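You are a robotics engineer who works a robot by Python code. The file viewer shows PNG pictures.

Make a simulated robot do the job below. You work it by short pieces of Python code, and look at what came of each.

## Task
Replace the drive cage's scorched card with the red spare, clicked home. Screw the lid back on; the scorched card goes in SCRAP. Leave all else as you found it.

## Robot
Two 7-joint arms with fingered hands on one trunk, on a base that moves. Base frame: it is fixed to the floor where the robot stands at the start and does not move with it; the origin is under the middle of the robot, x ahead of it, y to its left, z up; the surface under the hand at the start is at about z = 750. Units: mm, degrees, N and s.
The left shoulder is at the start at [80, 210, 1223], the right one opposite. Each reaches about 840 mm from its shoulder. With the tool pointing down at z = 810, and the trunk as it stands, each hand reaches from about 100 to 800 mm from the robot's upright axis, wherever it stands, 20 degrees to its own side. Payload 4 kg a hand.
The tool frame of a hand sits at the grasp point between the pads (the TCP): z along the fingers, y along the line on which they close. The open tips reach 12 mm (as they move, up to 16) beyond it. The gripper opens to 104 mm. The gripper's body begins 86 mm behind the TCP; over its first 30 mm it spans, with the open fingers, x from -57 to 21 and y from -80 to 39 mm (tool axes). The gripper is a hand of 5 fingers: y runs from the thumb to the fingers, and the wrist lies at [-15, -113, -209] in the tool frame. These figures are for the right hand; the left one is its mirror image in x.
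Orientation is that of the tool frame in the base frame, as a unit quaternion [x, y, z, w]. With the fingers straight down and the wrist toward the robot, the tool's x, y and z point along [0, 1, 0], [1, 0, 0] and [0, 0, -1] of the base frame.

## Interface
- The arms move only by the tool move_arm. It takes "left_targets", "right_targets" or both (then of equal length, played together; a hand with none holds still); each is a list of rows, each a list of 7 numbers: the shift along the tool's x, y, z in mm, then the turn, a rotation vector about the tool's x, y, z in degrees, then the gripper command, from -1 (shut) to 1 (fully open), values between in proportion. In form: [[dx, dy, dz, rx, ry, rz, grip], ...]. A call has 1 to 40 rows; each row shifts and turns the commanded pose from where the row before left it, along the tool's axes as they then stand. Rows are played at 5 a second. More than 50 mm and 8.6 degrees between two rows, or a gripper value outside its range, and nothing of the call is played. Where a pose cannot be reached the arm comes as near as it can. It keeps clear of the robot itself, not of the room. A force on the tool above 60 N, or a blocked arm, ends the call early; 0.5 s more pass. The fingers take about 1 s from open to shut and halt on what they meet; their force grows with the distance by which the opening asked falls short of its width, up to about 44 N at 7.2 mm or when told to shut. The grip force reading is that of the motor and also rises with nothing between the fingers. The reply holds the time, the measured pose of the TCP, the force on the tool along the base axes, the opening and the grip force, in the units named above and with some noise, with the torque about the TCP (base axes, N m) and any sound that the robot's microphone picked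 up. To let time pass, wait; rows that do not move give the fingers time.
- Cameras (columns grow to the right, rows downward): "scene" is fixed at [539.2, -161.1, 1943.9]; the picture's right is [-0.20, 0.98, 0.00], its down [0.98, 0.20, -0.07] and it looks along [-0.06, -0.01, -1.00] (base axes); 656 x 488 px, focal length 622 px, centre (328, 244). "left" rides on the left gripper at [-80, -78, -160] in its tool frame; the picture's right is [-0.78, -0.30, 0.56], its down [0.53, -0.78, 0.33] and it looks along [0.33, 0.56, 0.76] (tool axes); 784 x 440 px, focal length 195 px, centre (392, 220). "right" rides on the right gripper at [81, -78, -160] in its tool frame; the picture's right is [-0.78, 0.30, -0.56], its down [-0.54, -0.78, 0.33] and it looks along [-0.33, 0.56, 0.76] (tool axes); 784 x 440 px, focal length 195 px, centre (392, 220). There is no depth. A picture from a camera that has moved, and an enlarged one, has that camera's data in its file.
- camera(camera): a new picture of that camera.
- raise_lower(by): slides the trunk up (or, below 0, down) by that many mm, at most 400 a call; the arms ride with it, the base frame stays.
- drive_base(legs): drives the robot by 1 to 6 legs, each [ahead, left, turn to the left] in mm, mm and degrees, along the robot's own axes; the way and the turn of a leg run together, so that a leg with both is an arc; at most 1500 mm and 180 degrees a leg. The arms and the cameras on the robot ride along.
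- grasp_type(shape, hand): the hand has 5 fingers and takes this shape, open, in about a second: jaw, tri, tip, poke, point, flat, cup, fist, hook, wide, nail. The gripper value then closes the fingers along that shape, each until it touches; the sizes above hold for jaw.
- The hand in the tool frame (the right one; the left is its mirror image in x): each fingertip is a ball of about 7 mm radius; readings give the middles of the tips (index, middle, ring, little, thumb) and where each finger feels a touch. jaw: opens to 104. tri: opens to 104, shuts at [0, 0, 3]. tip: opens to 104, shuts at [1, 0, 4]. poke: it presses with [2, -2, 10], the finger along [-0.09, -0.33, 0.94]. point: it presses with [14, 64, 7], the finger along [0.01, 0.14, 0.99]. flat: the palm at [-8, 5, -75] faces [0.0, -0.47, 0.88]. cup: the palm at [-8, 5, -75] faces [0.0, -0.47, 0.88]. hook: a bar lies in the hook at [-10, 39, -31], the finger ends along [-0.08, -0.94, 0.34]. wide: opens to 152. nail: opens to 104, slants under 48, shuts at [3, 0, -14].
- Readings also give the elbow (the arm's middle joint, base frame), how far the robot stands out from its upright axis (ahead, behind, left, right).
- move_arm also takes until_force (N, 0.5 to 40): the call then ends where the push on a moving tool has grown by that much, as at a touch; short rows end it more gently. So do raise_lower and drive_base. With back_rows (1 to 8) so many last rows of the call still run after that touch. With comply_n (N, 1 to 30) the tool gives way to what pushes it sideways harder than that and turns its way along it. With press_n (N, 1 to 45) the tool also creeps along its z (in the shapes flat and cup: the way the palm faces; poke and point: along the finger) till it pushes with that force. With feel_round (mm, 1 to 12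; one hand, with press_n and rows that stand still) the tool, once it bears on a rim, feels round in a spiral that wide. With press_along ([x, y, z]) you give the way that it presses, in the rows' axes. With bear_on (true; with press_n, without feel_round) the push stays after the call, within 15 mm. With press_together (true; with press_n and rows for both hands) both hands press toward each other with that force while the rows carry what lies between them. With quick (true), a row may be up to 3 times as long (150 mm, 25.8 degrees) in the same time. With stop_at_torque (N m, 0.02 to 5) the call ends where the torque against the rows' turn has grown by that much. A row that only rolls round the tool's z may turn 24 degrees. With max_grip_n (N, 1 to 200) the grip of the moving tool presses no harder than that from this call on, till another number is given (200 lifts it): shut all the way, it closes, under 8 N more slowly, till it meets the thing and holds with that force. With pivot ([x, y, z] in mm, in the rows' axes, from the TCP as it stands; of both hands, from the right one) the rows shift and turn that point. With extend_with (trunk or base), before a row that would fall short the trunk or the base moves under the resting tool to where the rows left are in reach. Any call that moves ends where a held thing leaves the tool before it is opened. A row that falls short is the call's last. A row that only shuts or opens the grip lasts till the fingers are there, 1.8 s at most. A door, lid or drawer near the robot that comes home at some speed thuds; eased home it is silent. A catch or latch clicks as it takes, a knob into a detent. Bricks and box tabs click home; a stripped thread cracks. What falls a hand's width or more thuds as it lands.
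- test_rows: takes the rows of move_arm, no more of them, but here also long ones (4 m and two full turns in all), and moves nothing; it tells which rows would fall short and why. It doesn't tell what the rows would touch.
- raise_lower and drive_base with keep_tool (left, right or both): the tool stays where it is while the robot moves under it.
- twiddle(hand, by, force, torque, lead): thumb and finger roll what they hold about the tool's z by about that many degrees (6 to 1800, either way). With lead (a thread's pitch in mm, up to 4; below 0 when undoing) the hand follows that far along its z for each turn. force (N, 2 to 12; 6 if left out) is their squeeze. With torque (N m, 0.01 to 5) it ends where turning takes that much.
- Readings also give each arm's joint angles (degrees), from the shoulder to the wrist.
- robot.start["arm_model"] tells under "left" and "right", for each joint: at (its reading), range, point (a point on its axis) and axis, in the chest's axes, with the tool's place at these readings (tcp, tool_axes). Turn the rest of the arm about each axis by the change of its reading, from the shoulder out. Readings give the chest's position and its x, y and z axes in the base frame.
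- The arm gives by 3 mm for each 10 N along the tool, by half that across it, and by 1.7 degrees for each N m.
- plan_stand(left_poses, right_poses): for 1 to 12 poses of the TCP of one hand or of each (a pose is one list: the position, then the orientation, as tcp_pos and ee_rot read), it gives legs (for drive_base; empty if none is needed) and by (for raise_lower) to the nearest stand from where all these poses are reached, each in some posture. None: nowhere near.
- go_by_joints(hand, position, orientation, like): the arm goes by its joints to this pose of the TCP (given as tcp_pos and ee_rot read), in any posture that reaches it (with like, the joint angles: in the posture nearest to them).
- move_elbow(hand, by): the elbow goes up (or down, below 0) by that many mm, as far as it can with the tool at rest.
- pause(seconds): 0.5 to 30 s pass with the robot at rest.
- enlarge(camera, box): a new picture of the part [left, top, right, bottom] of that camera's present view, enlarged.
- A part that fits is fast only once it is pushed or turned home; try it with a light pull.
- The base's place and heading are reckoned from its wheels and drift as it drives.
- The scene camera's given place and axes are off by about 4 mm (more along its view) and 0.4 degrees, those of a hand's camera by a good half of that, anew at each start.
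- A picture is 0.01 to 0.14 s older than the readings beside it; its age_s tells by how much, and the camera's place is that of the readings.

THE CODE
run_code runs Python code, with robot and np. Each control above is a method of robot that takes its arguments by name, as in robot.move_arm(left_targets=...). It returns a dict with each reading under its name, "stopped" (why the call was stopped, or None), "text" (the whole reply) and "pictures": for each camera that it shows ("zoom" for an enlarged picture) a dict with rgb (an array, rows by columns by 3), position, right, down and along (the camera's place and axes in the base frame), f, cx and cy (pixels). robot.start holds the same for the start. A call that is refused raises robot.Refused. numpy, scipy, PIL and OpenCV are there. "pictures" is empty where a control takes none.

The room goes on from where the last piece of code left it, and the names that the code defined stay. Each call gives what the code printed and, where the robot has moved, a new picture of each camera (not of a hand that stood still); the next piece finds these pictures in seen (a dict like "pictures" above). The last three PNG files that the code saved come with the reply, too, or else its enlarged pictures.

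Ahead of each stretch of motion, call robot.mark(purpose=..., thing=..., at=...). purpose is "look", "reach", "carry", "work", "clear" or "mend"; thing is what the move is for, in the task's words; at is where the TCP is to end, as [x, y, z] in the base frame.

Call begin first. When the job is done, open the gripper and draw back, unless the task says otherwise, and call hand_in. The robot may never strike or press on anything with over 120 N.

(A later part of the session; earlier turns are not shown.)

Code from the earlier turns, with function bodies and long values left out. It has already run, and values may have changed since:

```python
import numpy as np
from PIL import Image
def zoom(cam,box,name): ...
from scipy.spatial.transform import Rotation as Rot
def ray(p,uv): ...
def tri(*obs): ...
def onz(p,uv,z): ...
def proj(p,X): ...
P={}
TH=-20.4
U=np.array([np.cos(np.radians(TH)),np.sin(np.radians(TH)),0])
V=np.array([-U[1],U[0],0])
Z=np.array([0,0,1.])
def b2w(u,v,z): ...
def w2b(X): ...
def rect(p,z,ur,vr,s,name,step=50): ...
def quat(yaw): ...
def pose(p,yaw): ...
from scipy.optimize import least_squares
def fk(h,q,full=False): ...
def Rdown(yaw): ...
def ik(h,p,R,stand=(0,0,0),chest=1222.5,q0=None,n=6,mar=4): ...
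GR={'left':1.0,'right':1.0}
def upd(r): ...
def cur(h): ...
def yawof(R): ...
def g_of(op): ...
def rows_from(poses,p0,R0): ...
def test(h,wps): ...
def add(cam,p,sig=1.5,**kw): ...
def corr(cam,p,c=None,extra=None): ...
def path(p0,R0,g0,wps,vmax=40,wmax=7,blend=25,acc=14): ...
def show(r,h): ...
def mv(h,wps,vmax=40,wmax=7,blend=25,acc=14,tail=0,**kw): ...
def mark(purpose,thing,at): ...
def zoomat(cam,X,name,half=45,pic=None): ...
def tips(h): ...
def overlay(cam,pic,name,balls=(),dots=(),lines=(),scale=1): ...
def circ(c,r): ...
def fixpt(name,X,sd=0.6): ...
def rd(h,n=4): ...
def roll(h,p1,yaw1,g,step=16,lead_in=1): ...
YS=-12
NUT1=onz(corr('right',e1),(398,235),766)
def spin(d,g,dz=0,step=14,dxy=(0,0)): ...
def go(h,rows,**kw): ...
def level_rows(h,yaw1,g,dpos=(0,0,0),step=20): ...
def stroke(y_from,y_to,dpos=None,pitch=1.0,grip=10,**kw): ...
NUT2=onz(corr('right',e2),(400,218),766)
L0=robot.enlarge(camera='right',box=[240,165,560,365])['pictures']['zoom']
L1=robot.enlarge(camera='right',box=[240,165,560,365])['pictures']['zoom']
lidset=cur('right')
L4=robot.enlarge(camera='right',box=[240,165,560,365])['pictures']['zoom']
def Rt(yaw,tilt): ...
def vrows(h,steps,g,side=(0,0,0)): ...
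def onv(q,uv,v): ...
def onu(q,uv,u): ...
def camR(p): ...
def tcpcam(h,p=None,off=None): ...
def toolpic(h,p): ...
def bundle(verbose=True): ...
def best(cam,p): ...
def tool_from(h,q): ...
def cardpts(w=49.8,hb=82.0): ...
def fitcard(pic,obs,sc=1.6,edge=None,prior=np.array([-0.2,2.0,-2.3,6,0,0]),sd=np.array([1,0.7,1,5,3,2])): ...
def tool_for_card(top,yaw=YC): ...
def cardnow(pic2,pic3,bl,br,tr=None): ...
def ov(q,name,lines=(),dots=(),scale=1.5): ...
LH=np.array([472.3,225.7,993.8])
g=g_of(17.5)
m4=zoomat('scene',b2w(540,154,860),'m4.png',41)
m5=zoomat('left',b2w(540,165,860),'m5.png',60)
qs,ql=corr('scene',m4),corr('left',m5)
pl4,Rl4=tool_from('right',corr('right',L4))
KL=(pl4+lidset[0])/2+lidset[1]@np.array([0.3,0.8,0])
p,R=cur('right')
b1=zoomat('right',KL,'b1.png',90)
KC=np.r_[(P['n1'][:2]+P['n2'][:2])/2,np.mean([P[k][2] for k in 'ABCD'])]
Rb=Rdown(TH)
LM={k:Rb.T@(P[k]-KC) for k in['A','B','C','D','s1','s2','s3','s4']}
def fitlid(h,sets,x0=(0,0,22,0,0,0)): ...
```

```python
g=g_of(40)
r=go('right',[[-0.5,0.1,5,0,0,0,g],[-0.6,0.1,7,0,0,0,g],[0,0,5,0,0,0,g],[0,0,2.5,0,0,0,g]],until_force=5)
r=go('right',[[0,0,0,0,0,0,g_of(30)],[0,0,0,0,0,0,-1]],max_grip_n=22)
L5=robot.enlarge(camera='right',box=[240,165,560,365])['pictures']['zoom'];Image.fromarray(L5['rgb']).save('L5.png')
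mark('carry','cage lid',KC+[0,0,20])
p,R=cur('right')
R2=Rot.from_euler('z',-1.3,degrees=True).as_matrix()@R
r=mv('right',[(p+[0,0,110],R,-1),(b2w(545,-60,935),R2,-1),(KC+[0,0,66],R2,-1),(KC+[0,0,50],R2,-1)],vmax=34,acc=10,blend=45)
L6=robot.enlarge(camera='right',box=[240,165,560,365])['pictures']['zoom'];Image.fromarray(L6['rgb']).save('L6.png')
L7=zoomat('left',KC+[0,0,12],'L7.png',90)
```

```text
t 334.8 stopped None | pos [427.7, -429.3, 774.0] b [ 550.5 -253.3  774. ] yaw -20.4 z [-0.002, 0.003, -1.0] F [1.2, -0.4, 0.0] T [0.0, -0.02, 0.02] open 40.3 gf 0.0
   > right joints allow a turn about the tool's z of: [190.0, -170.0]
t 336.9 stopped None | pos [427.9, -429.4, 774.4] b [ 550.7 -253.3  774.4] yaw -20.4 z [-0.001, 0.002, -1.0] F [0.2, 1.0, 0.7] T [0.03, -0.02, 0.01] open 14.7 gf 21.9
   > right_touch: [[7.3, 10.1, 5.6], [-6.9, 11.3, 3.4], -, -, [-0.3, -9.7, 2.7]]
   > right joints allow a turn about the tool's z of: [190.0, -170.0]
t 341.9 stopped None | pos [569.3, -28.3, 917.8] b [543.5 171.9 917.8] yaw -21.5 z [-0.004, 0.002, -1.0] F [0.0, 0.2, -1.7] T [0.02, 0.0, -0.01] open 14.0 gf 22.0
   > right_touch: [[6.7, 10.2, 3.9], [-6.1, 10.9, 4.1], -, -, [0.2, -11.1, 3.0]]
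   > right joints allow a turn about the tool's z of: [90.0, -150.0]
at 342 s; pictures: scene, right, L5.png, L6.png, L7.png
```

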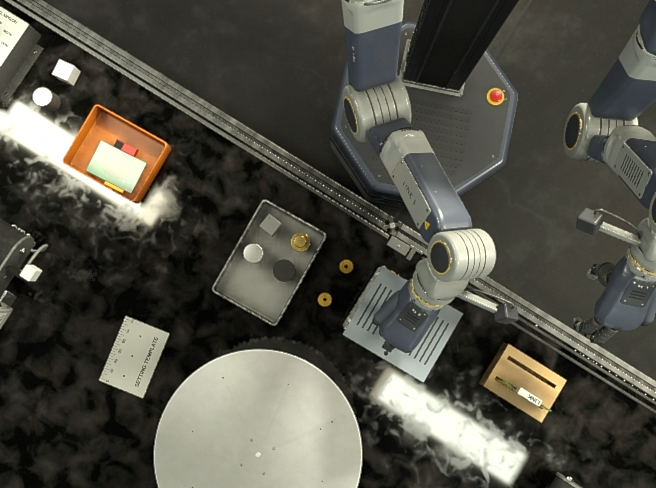

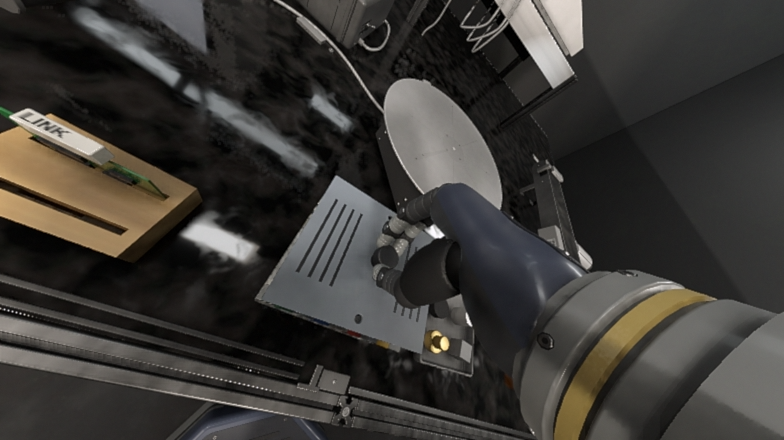

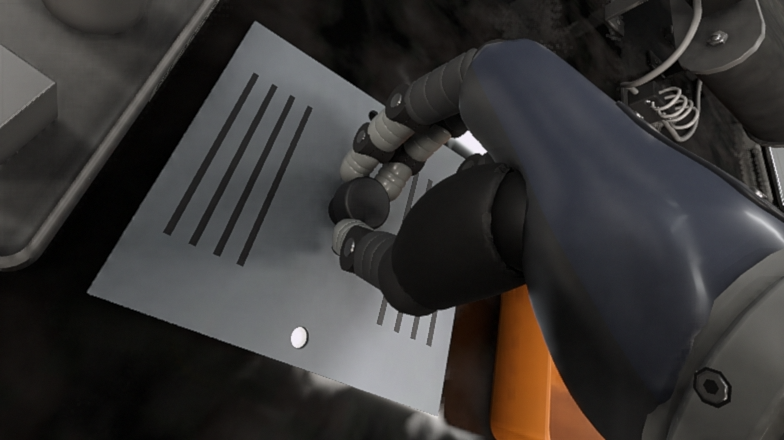

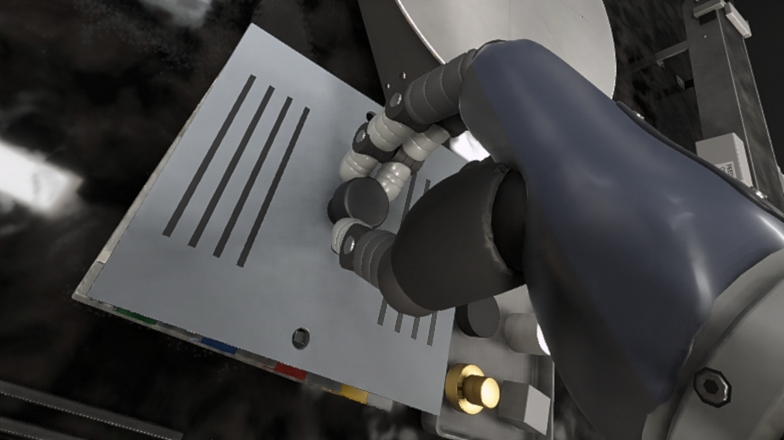

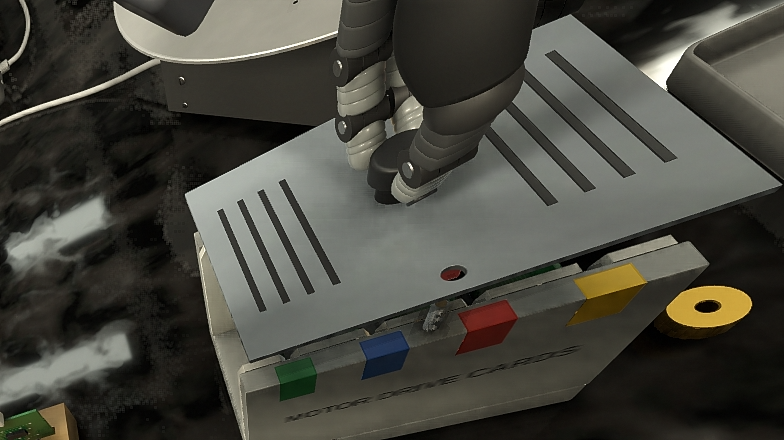

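```python
L8=zoomat('scene',KC+[0,0,28],'L8.png',64)
L9=zoomat('left',P['n1']+[0,0,5],'L9.png',37)
add('left',m5,1.2,t2=(476,323),t1=(547,301),t3=(566,327),t4=(487,349),t8=(339,85),t7=(395,60),t5=(406,80),t6=(350,104),n1=(450,307),n2=(319,74))
bundle(['n1','n2'])
def fitlidw(sets,x0=(0,0,28,0,0,0)):
    """lid pose in bench axes about KC"""
    B=np.array([U,V,Z]).T
    def place(x,k): return KC+B@(x[:3]+Rot.from_rotvec(np.radians(x[3:])).apply(B.T@Rb@LM[k]))
    def f(x):
        r=[]
        for q,obs,sg in sets:
            for k,uv in obs.items():r+=list((proj(q,place(x,k))-uv)/sg)
        return np.array(r)
    s=least_squares(f,np.array(x0,float));print('lid du,dv,dz,ru,rv,rz',s.x.round(2).tolist(),'res',s.fun.round(1))
    print('  holes-studs',w2b(place(s.x,'o1')-P['n1']),w2b(place(s.x,'o2')-P['n2']));return s.x
oL7=dict(C=(185,195),B=(249,358),A=(781,183),D=(571,14),s3=(337,283),s4=(282,180),s1=(551,204),o1=(454,273))
oL6=dict(C=(252,23),B=(85,294),A=(437,414),s3=(240,266),s4=(307,108),s1=(381,324),o1=(301,338))
xa=fitlidw([(best('left',L7),oL7,1)])
xb=fitlidw([(corr('right',L6),oL6,1)])
xl=fitlid('right',[(L6,oL6)])
```

```text
n1 [514.3  -7.7 884.6] bench [484.7 172.  884.6]
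n2 [619.2 -46.6 884.7] bench [596.6 172.2 884.7]
rms 0.53 bad []
{'scene': [0.61, -1.95, 0.6, 0.34, -0.14, 0.02], 'left': [-0.16, 0.39, 0.98, -0.18, -0.09, -0.37], 'right': [1.22, -0.28, 4.69, -0.0, -0.02, 0.09]}
view sd [0.35, 0.34, 0.34, 0.06, 0.05, 0.04] rig [-0.1  0.5 -0.6  1.2  0.4 -0.4  0.5  0.  -0.2 -0.1  0.8  0.6  0.1 -0.1
  0.7  0.7]
lid du,dv,dz,ru,rv,rz [4.04, -0.96, 27.01, -0.34, 3.15, 0.26] res [ 4.8 -0.3 -1.6 -0.8  2.3  3.  -5.7 -3.1 -1.6 -0.9  2.6  1.5  1.6  1.
 -1.9 -1.2]
  holes-studs [ 4.1 -1.2 15.3] [ 3.9 -0.7  9.1]
lid du,dv,dz,ru,rv,rz [4.09, 0.06, 27.4, 0.84, 2.15, 1.42] res [-0.  -0.   0.8  1.1  1.   1.  -0.3 -1.4  0.2 -0.7 -2.4 -0.   0.5 -0.3]
  holes-studs [ 4.1 -1.4 14.7] [ 4.   1.5 10.5]
lid in tool [0.1, 0.63, 20.34, 1.94, 0.97, -2.51] res [-0.  -0.   0.8  1.1  1.   1.  -0.3 -1.4  0.2 -0.7 -2.4 -0.   0.5 -0.3]
at 342 s; pictures: L8.png, L9.png
```

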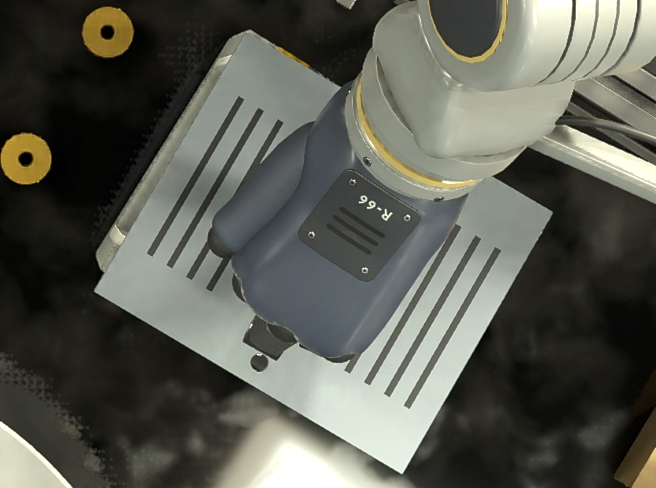

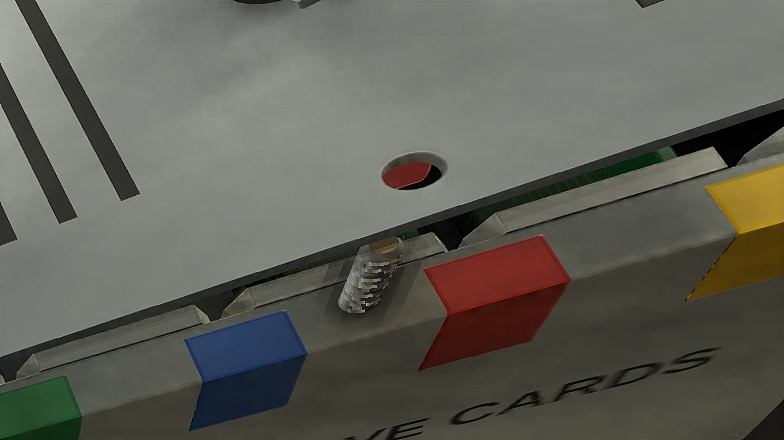

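```python
oL8=dict(A=(250,32),B=(553,213),C=(403,474),D=(94,291),o2=(259,363))
oL9=dict(o1=(414.5,170.5),s3=(131,197))
xs=fitlidw([(corr('scene',L8),oL8,1)])
xj=fitlidw([(corr('scene',L8),oL8,1),(best('left',L7),oL7,2),(best('left',L9),oL9,1),(corr('right',L6),oL6,2.5)])
B_=np.array([U,V,Z]).T
def lidplace(x,k): return KC+B_@(x[:3]+Rot.from_rotvec(np.radians(x[3:])).apply(B_.T@Rb@LM[k]))
ov(best('left',L7),'o1.png',lines=[[lidplace(xj,k) for k in 'ABCDA']],dots=[lidplace(xj,k) for k in['s1','s3','s4','o1']]+[P[k] for k in['t1','t2','t3','t4','n1']])
```

```text
lid du,dv,dz,ru,rv,rz [4.29, -0.82, 34.66, -2.51, 0.39, 1.21] res [-1.1 -0.4  0.6 -0.4 -1.4  0.2  1.5 -0.6  0.5  1.2]
  holes-studs [ 4.3 -2.  20.3] [ 4.3  0.4 19.4]
lid du,dv,dz,ru,rv,rz [4.0, -0.55, 27.54, -0.11, 1.57, 1.32] res [-2.6  0.2  0.2 -1.1 -1.7 -1.8  1.7 -2.5 -0.1 -0.9  0.9 -0.4  0.6  1.
 -0.1  1.5 -5.4 -3.5 -0.1  0.2  0.3  0.4  0.6  0.5 -0.2 -0.1 -0.6 -0.3
 -1.3 -1.   0.4  0.5  0.8  0.7  1.1  0.9  0.1 -0.2  0.5  0.  -0.5  0.3
  0.4  0.2]
  holes-studs [ 4.  -1.8 14.3] [ 4.   0.7 11.2]
at 342 s; pictures: o1.png
```

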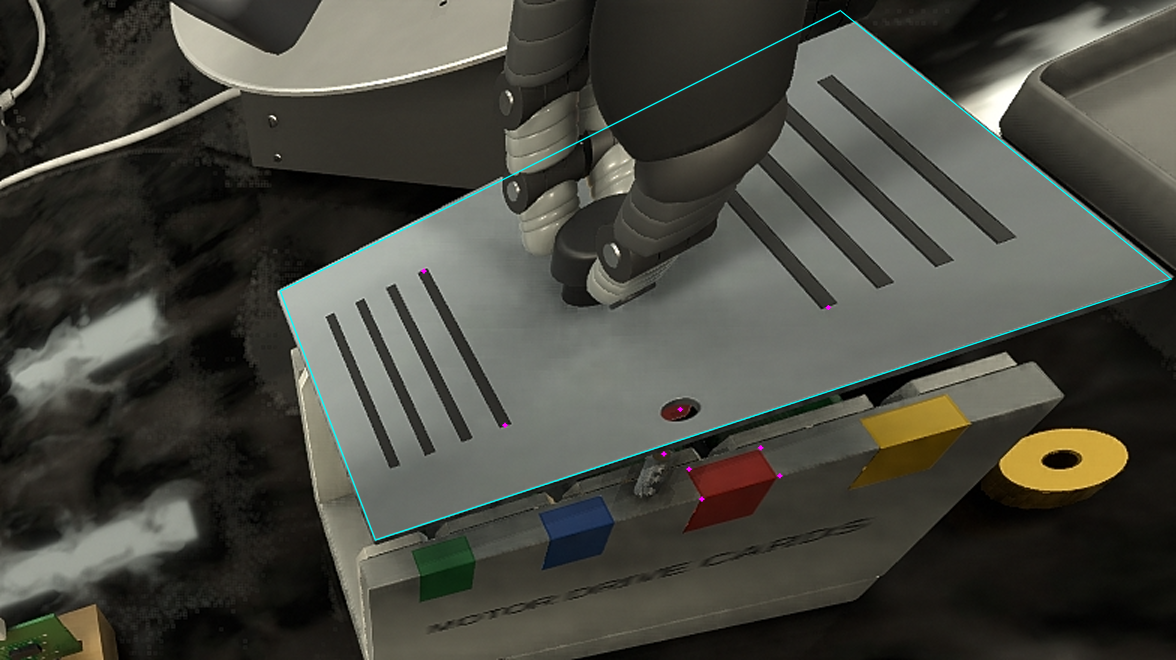

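```python
oL7.pop('D')
xj=fitlidw([(corr('scene',L8),oL8,1.5),(best('left',L7),oL7,1.2),(best('left',L9),oL9,1),(corr('right',L6),oL6,2.5)])
def lidcorrect(x,dz_to):
    """tool motion that brings the lid level and centred, its top dz_to above seated"""
    p,R=cur('right');Q=B_@Rot.from_rotvec(np.radians(x[3:])).as_matrix().T@B_.T
    c=KC+B_@x[:3];p1=KC+[0,0,dz_to]+Q@(p-c)
    return p1,Q@R
p1,R1=lidcorrect(xj,20.0);print(p1-cur('right')[0])
r=mv('right',[(p1,R1,-1)],vmax=5,wmax=1,until_force=4)
L6=robot.enlarge(camera='right',box=[240,165,560,365])['pictures']['zoom'];Image.fromarray(L6['rgb']).save('L6.png')
L7=zoomat('left',KC+[0,0,12],'L7.png',90)
L8=zoomat('scene',KC+[0,0,20],'L8.png',64)
```

```text
lid du,dv,dz,ru,rv,rz [4.12, -0.41, 27.76, -0.34, 1.32, 1.51] res [-2.1  0.5  0.  -1.  -0.5 -1.1  1.3 -0.8  0.3 -0.1  1.  -0.5  1.3  2.2
 -0.   1.3 -0.2  0.5 -0.   0.5  0.9  0.2 -0.3 -0.3 -0.5 -0.9 -1.4 -0.7
  0.2  0.4  0.8  0.9  1.4  0.6  0.  -0.2  0.4 -0.2 -0.3  0.1  0.5  0. ]
  holes-studs [ 4.1 -1.9 14.3] [ 4.1  1.1 11.6]
[-4.2  1.9 -7.8]
t 343.6 stopped None | pos [563.9, -26.2, 911.3] b [537.7 172.  911.3] yaw -23.2 z [0.023, -0.006, -1.0] F [0.7, 0.0, -1.7] T [0.0, -0.02, 0.01] open 14.0 gf 22.1
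   > right_touch: [[6.6, 10.1, 4.1], [-5.7, 11.6, 3.7], -, -, [0.0, -10.0, 3.0]]
   > right joints allow a turn about the tool's z of: [90.0, -160.0]
at 344 s; pictures: scene, right, L6.png, L7.png, L8.png
```

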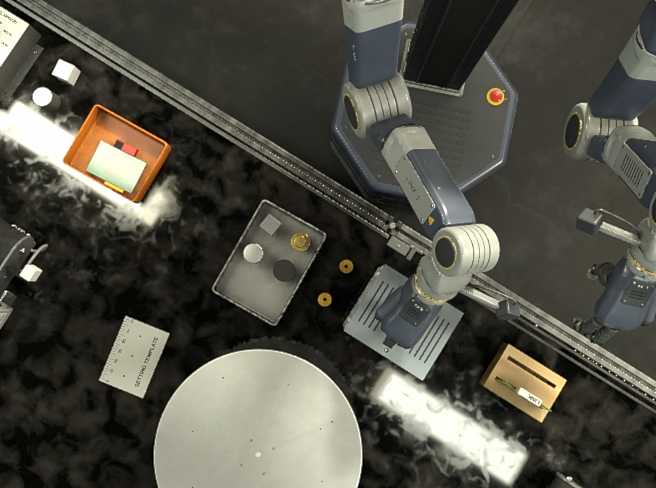

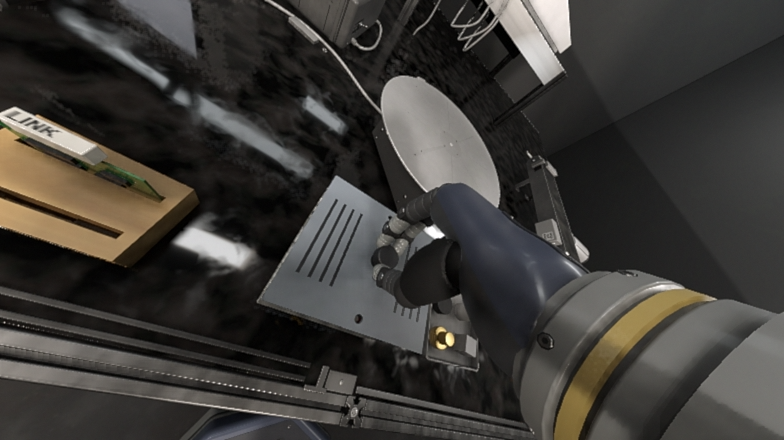

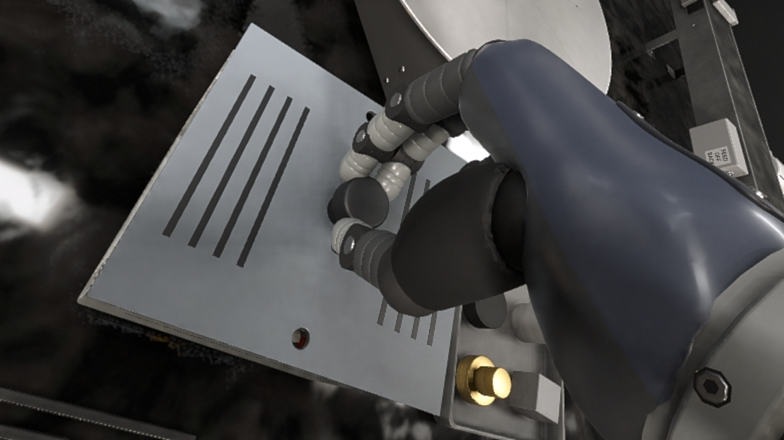

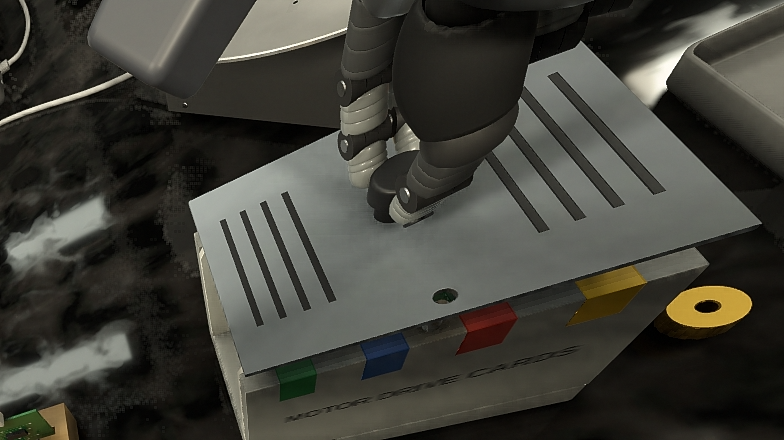

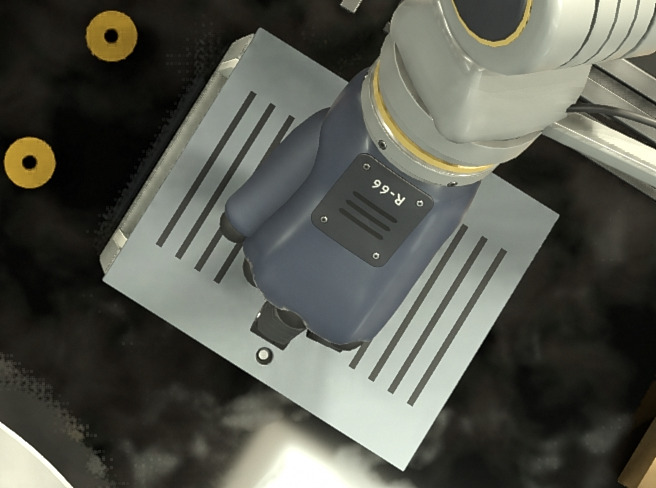

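```python
oL7=dict(C=(189,202),B=(245,374),A=(761,225),s3=(332,301),s4=(285,193),s1=(544,231),o1=(445,296))
oL8=dict(A=(260,28),B=(560,215),C=(404,471),D=(103,280),o2=(264.5,355.5))
xj=fitlidw([(corr('scene',L8),oL8,1.5),(best('left',L7),oL7,1.2),(corr('right',L6),oL6,2.5)],x0=(0,0,20,0,0,0))
p,R=cur('right')
d=-xj[0]*U-xj[1]*V
if np.abs(xj[:2]).max()<2.5 and abs(xj[5])<1:
    R1=Rot.from_euler('z',-xj[5],degrees=True).as_matrix()@R
    r=mv('right',[(p+d+[0,0,-1.5],R1,-1),(p+d+[0,0,-xj[2]-5],R1,-1)],vmax=2.5,blend=1,until_force=5)
    L6=robot.enlarge(camera='right',box=[240,165,560,365])['pictures']['zoom'];Image.fromarray(L6['rgb']).save('L6.png')
    L7=zoomat('left',KC+[0,0,12],'L7.png',90)
    L8=zoomat('scene',KC+[0,0,20],'L8.png',64)
```

```text
lid du,dv,dz,ru,rv,rz [-0.35, 0.22, 20.47, 0.17, -0.17, -0.22] res [ 1.3 -0.4  0.4 -1.   0.2 -1.5  1.4 -1.4  0.6 -0.1  1.1 -0.2  1.   0.4
 -1.  -1.1  0.6  0.1 -0.2 -0.2 -0.6  0.5  0.1 -0.2  0.4  0.   1.5 -0.5
  0.9 -0.7  0.2 -1.3  0.5 -0.7 -0.6 -0.9  0.4 -1.2]
  holes-studs [-0.4  0.4  5.5] [-0.4  0.   5.8]
t 346.5 stopped stopped in row 11 (right hand): the force on the tool changed by as much as was asked; the commanded pose now lies on the row's line, as far along as the tool got | pos [563.8, -25.9, 890.3] b [537.5 172.2 890.3] yaw -23.2 z [0.022, -0.007, -1.0] F [0.2, -1.1, -0.1] T [-0.01, -0.01, 0.01] open 14.0 gf 22.0
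   > right_touch: [[6.3, 10.9, 4.5], [-6.2, 10.9, 3.7], -, -, [-0.1, -9.5, 3.3]]
   > right joints allow a turn about the tool's z of: [90.0, -160.0]
   > stopped in row 11 (right hand): the force on the tool changed by as much as was asked; the commanded pose now lies on the row's line, as far along as the tool got
at 346 s; pictures: scene, right, L6.png, L7.png, L8.png
```

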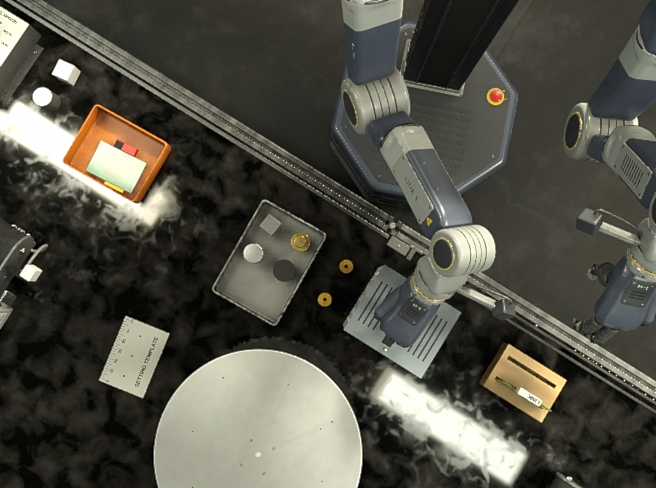

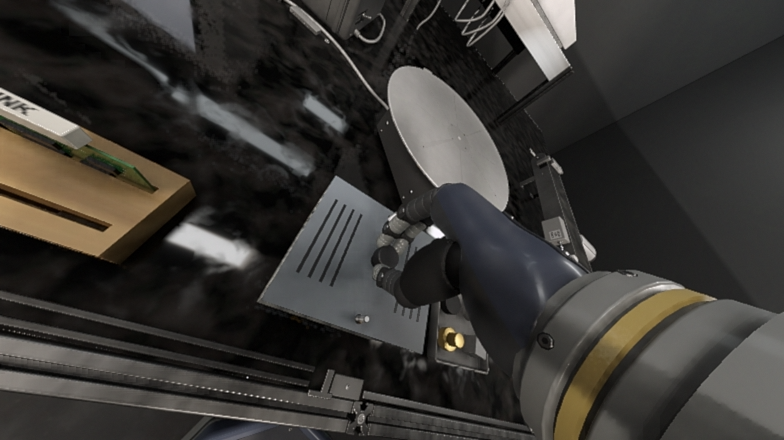

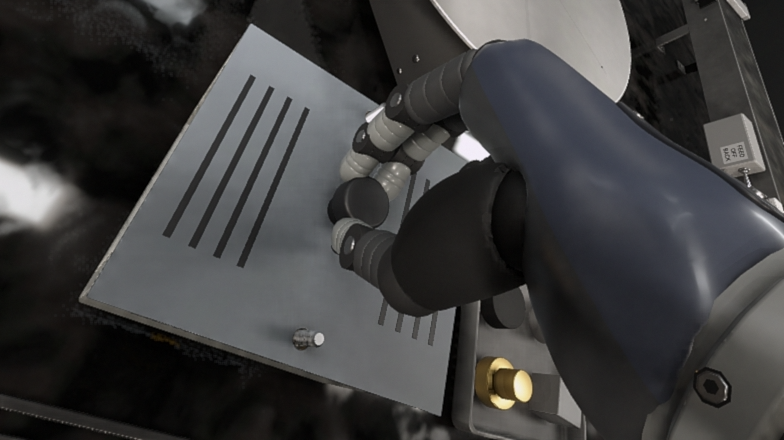

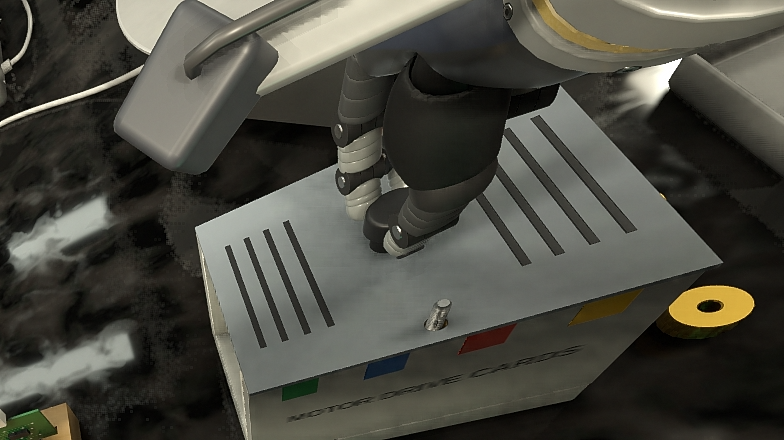

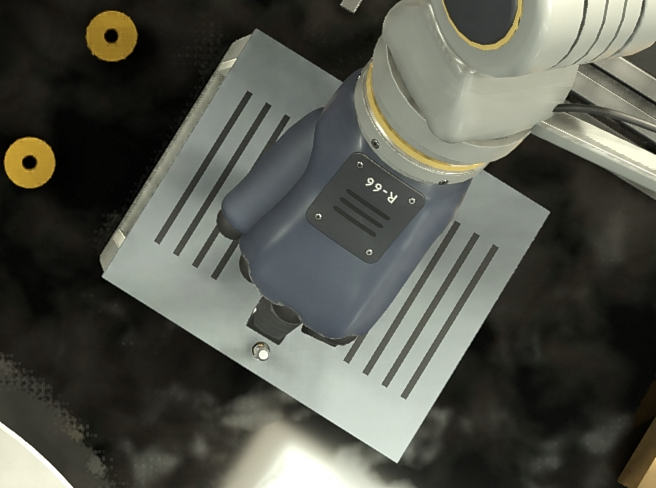

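```python
qs=corr('scene',L8)
N1,e=tri((qs,(111,36)),(best('left',L7),(709,306)));print('nut1',N1,e,NUT1)
N1=onz(qs,(111,36),766);N2=onz(qs,(29,162),766);print(N1,N2,NUT2)
N1=(N1+NUT1)/2;N2=(N2+NUT2)/2
mark('clear','cage lid',KC+[0,0,65])
r=go('right',[[0,0,0,0,0,0,g_of(40)]])
p,R=cur('right')
mark('reach','far lid nut',N2+[0,0,-1])
r=mv('right',[(p+[0,0,42],R,None),(N2+[0,0,165]+20*V,Rdown(YS),g_of(80)),(N2+[0,0,130],Rdown(YS),1.0)],vmax=35)
r=upd(robot.grasp_type(shape='tip',hand='right'));GR['right']=1.0
r=mv('right',[(N2+[0,0,60],Rdown(YS),g_of(44)),(N2+[0,0,17],Rdown(YS),g_of(40))],vmax=28)
b1=zoomat('right',N2,'b1.png',45)
print(r['right_fingertips'])
```

```text
nut1 [ 490.4 -138.5  765.5] [0.3 0.3] [ 490.3 -138.2  766. ]
[ 490.1 -138.6  766. ] [ 559.3 -165.8  766. ] [ 559.2 -164.7  766. ]
t 348.0 stopped None | pos [562.4, -25.6, 888.4] b [536.1 172.  888.4] yaw -23.2 z [0.022, -0.007, -1.0] F [-0.4, 0.5, 0.1] T [-0.01, 0.01, 0.0] open 41.3 gf 0.1
   > right joints allow a turn about the tool's z of: [90.0, -160.0]
t 350.8 stopped None | pos [561.8, -164.8, 895.1] b [584.   41.4 895.1] yaw -11.6 z [0.002, 0.001, -1.0] F [0.2, 0.1, -0.2] T [-0.01, 0.0, 0.01] open 102.0 gf 0.1
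   > right joints allow a turn about the tool's z of: [140.0, -160.0]
t 353.4 stopped None | pos [559.1, -165.1, 784.5] b [581.6  40.1 784.5] yaw -12.0 z [-0.001, 0.002, -1.0] F [-0.6, 0.0, 0.5] T [0.01, -0.01, 0.0] open 40.6 gf 0.0
   > right joints allow a turn about the tool's z of: [110.0, -130.0]
[[0.6, 27.1, 3.4], [-9.3, -3.9, -46.8], [-25.0, -7.0, -54.5], [-36.0, -7.9, -62.3], [-0.1, -28.0, 3.3]]
at 353 s; pictures: scene, right, b1.png
```

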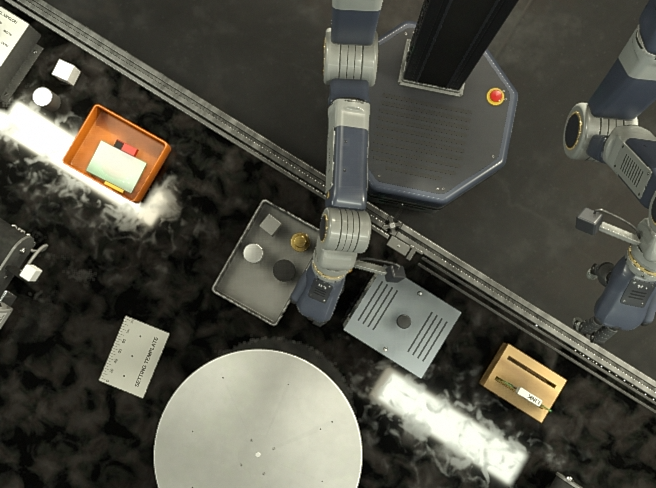

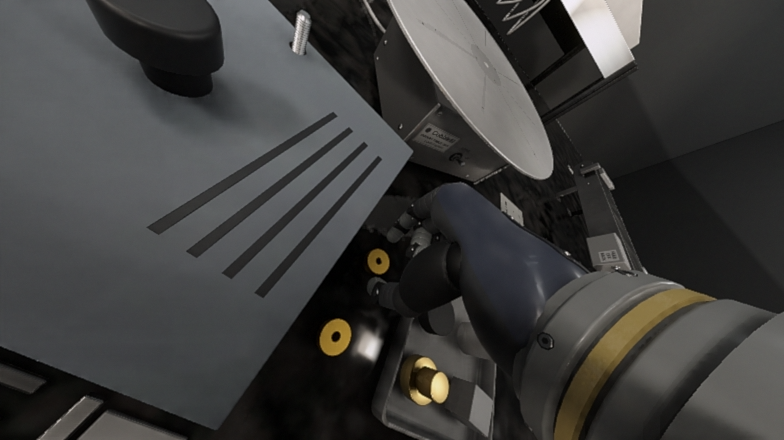

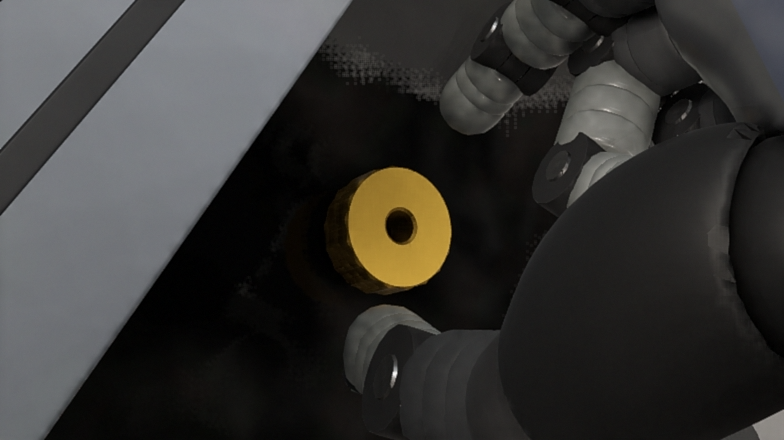

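```python
def intool(h,pic,uv,z):
    return onz(corr(h,toolpic(h,pic)),uv,z)
pc,Rcam=tool_from('right',corr('right',b1));zt=(pc[2]+cur('right')[0][2])/2-765.6
d=intool('right',b1,(401,226),zt);print(pc,d)
g=g_of(36)
dz=zt+0.8
r=go('right',[[float(d[0])/2,float(d[1])/2,0.3*dz,0,0,0,g],[float(d[0])/2,float(d[1])/2,0.35*dz,0,0,0,g],[0,0,0.23*dz,0,0,0,g],[0,0,0.12*dz,0,0,0,g]],until_force=4)
b1=zoomat('right',N2,'b1.png',45)
r=go('right',[[0,0,0,0,0,0,g_of(30)],[0,0,0,0,0,0,-1]],max_grip_n=12)
b2=zoomat('right',N2,'b2.png',45)
print(r['right_fingertips'])
```

```text
[ 559.  -165.   785.4] [-1.7  0.8 19.4]
t 354.6 stopped None | pos [559.5, -165.7, 763.6] b [582.2  39.7 763.6] yaw -12.0 z [-0.003, 0.0, -1.0] F [-0.2, -0.6, 0.4] T [0.0, 0.04, 0.03] open 34.5 gf 0.1
   > right joints allow a turn about the tool's z of: [110.0, -120.0]
t 356.1 stopped None | pos [559.7, -165.5, 763.8] b [582.3  40.  763.8] yaw -12.0 z [-0.001, 0.002, -1.0] F [0.8, -0.8, -0.1] T [-0.01, 0.0, -0.02] open 19.8 gf 11.7
   > right_touch: [[-0.2, 10.9, 4.1], -, -, -, [-1.4, -14.2, 2.7]]
   > right joints allow a turn about the tool's z of: [110.0, -120.0]
[[-0.3, 14.8, 4.3], [-8.6, -4.0, -51.9], [-25.9, -6.8, -59.6], [-35.8, -7.3, -65.6], [-0.1, -20.1, 2.6]]
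at 356 s; pictures: scene, right, b1.png, b2.png
```

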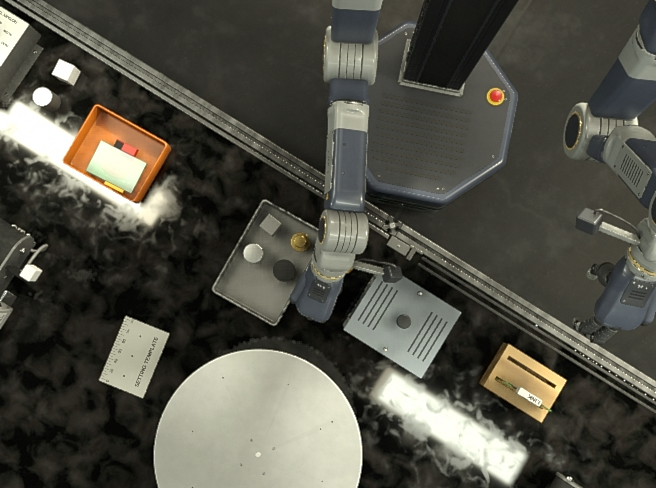

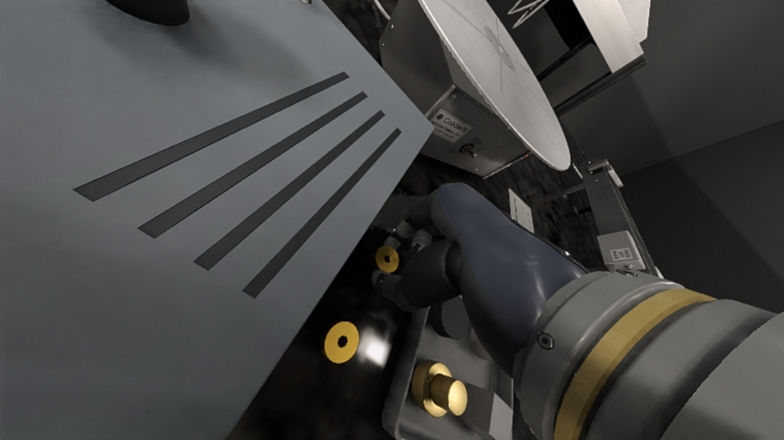

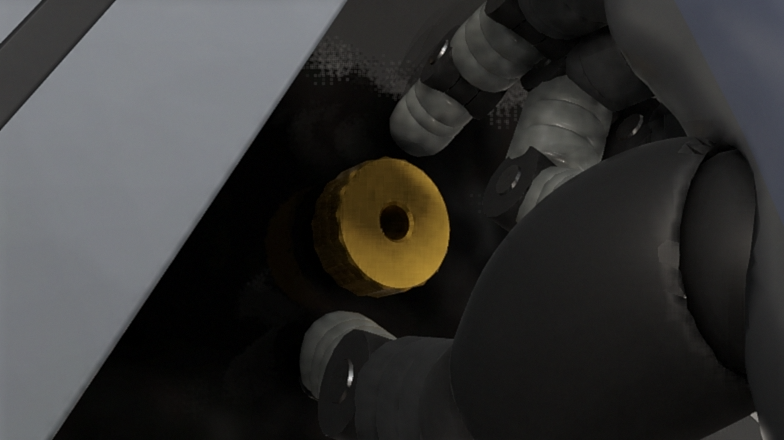

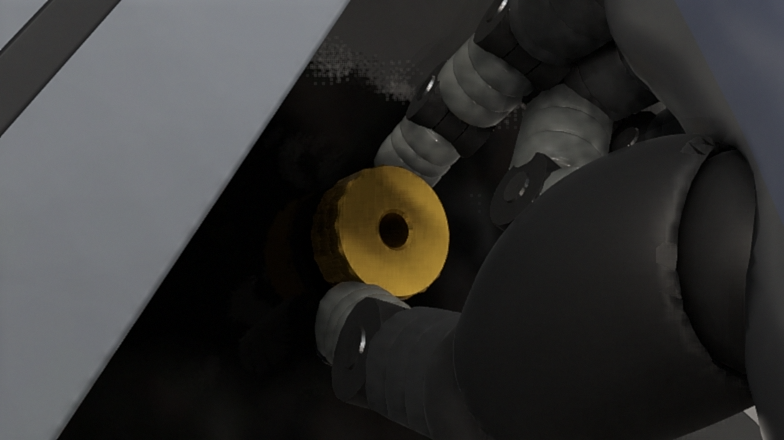

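```python
dn=intool('right',b2,(394,229),-1.6);print(dn)
YF=88
mark('carry','far lid nut',P['n2']+[0,0,3])
p,R=cur('right');Rf=Rdown(YF)
tp=P['n2']-Rf@np.array([dn[0],dn[1],0])
r=mv('right',[(p+[0,0,120],R,-1),(b2w(590,75,928),Rdown(25),-1),(tp+[0,0,42],Rf,-1),(tp+[0,0,21],Rf,-1)],vmax=36,wmax=7.5,acc=10)
b1=zoomat('right',P['n2']+[0,0,8],'b1.png',40)
b2=zoomat('left',P['n2']+[0,0,8],'b2.png',37)
b3=zoomat('right',P['n2']+[-25,10,0],'b3.png',85)
```

```text
[ 0.3 -1.8 -1.6]
t 360.7 stopped None | pos [619.7, -47.0, 905.2] b [597.2 172.  905.2] yaw 87.7 z [0.0, 0.0, -1.0] F [-0.6, -0.2, 0.1] T [0.02, 0.01, -0.03] open 19.0 gf 11.8
   > right_touch: [[0.2, 11.1, 4.1], -, -, -, [0.0, -13.8, 3.1]]
   > right joints allow a turn about the tool's z of: [170.0, -20.0]
at 361 s; pictures: scene, right, b1.png, b2.png, b3.png
```

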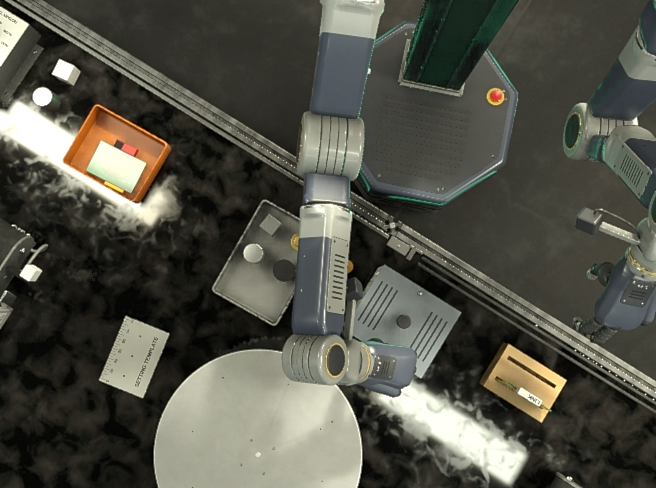

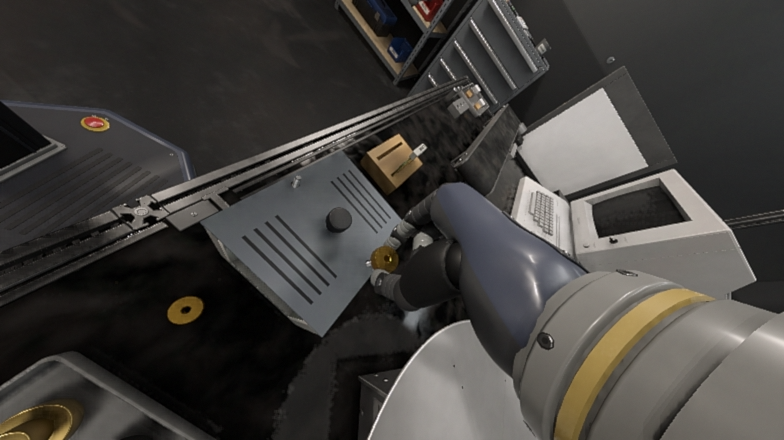

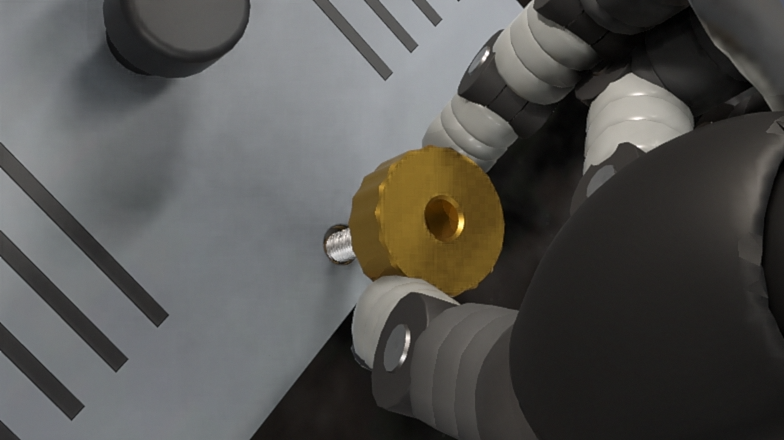

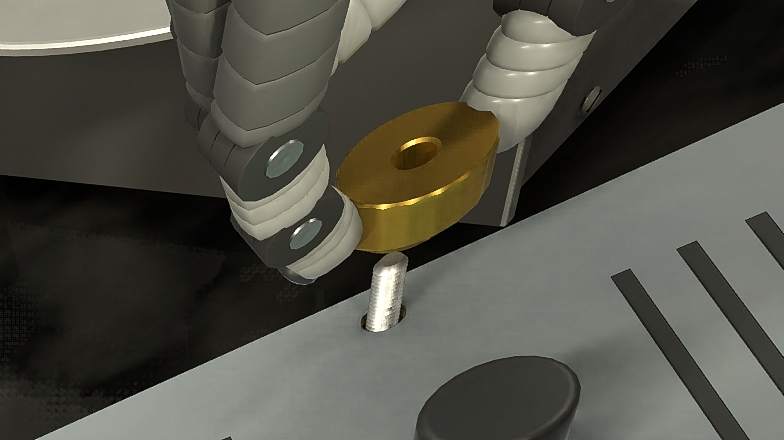

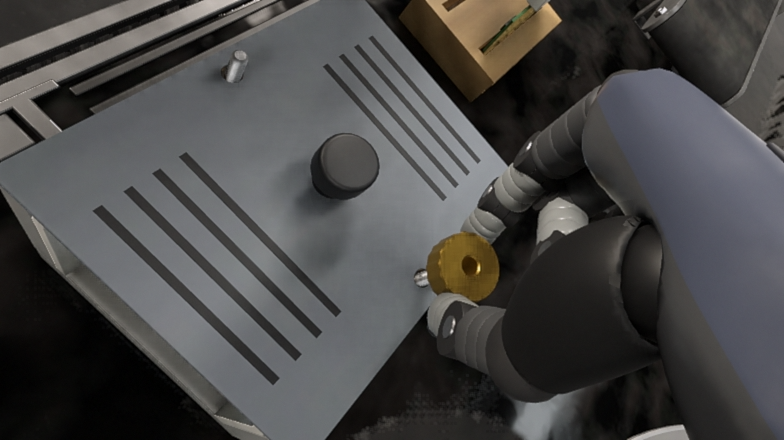

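```python
def resect(h,sets,sp=.7,sr=.15):
    def f(e):
        r=[]
        for pic,obs in sets:
            q=corr(h,pic,None,e)
            for X,uv,sg in obs:r+=list((proj(q,X)-uv)/sg)
        return np.r_[r,e/[sp,sp,sp,sr,sr,sr]]
    s=least_squares(f,np.zeros(6));print('resect',s.x.round(2).tolist(),s.fun[:-6].round(1));return s.x
base2=np.r_[P['n2'][:2],870];base1=np.r_[P['n1'][:2],870]
e=resect('right',[(b1,[(P['s2'],(164,323),2.5),(P['s4'],(388,78),2.5),(base2,(341,244),2.5)]),(b3,[(P['n1'],(241,56),1),(P['s1'],(184,154),1.5),(P['s3'],(327,66),1.5)])])
qr=corr('right',b1,None,e);ql=best('left',b2)
print('left stud top pred',proj(ql,P['n2']),'base',proj(ql,base2))
X,er=tri((qr,(444.5,218)),(ql,(416,154)));print('nut top',X,er,'off',w2b(X-P['n2']))
print('base',w2b(tri((qr,(341,244)),(ql,(385,318)))[0]-base2))
ov(qr,'o1.png',lines=[circ(X,12.5),circ(X-[0,0,9],13),[base2,base2+[0,0,37]],circ(base2,3)])
ov(ql,'o2.png',lines=[circ(X,12.5),circ(X-[0,0,9],13),[base2,base2+[0,0,37]],circ(base2,3)])
```

```text
resect [-0.14, -0.28, -0.57, 0.06, -0.04, -0.04] [ 0.  -0.5  0.5  0.1  0.7  0.6 -0.6 -0.6 -0.1  0.4 -0.6  0. ]
left stud top pred [394.  257.2] base [385.8 312.3]
nut top [619.4 -48.1 908. ] [0.1 0.1] off [ 0.7 -1.3 23.3]
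base [-0.4  0.3 -1. ]
at 361 s; pictures: o1.png, o2.png
```

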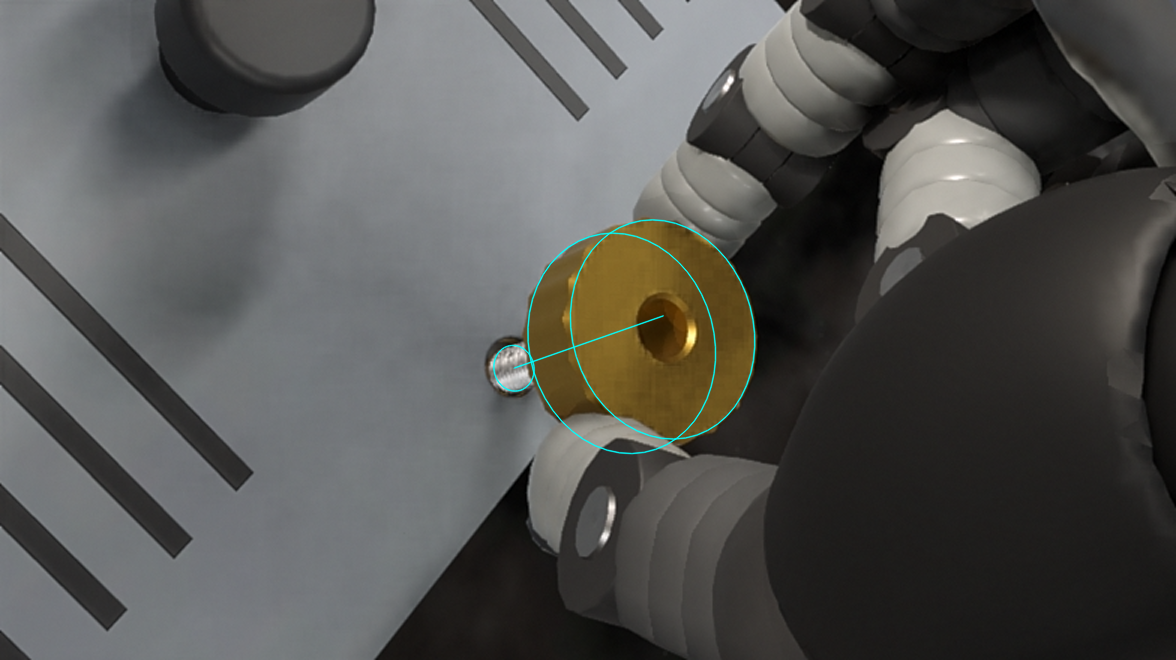

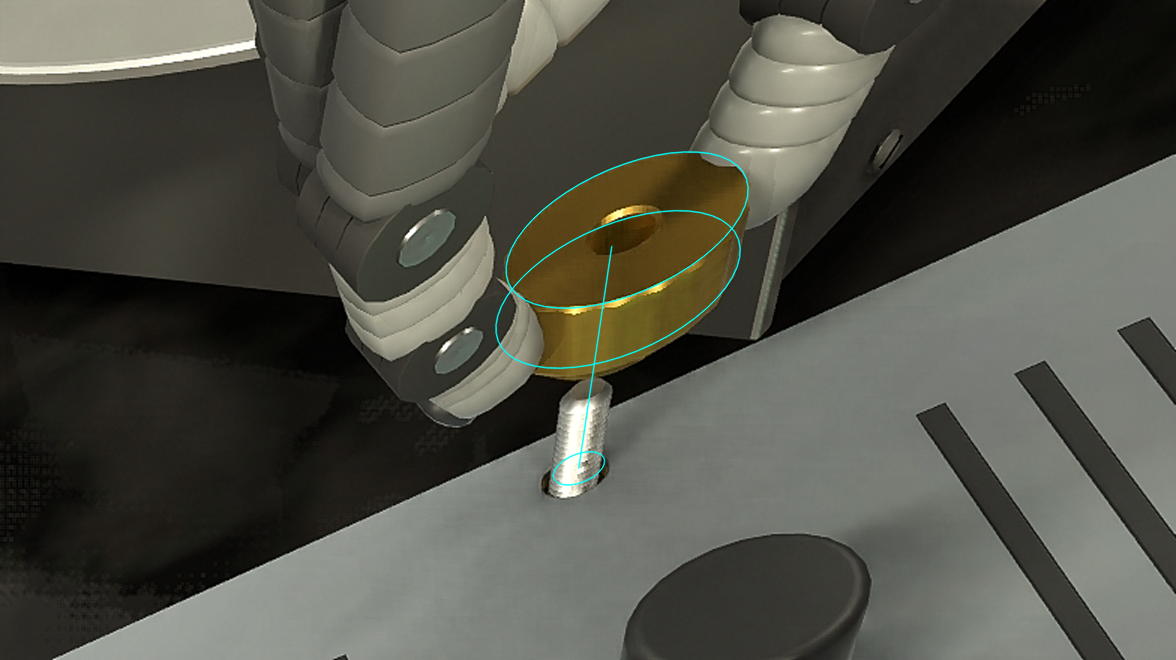

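```python
p,R=cur('right');d=-0.9*U+1.4*V
r=mv('right',[(p+d+[0,0,-3],R,-1),(p+d+[0,0,-23],R,-1)],vmax=2.5,blend=1,until_force=3)
b1=zoomat('right',P['n2']+[0,0,4],'b1.png',40)
b2=zoomat('left',P['n2']+[0,0,0],'b2.png',37)
for dz in(0,2,4,6,10,15):print(dz,proj(best('left',b2),P['n2']+[0,0,dz+0.8]))
```

```text
t 363.5 stopped stopped in row 10 (right hand): the force on the tool changed by as much as was asked; the commanded pose now lies on the row's line, as far along as the tool got | pos [620.4, -45.9, 885.7] b [597.5 173.2 885.7] yaw 87.6 z [-0.004, 0.004, -1.0] F [0.9, -1.7, 0.3] T [0.07, -0.01, 0.0] open 19.1 gf 12.1
   > right_touch: [[0.2, 12.5, 3.9], -, -, -, [0.2, -14.1, 1.4]]
   > right joints allow a turn about the tool's z of: [170.0, -10.0]
   > stopped in row 10 (right hand): the force on the tool changed by as much as was asked; the commanded pose now lies on the row's line, as far along as the tool got
0 [400.7 217.8]
2 [401.9 209.9]
4 [403.1 201.9]
6 [404.3 193.9]
10 [406.7 177.4]
15 [409.9 156.2]
at 363 s; pictures: scene, right, b1.png, b2.png
```

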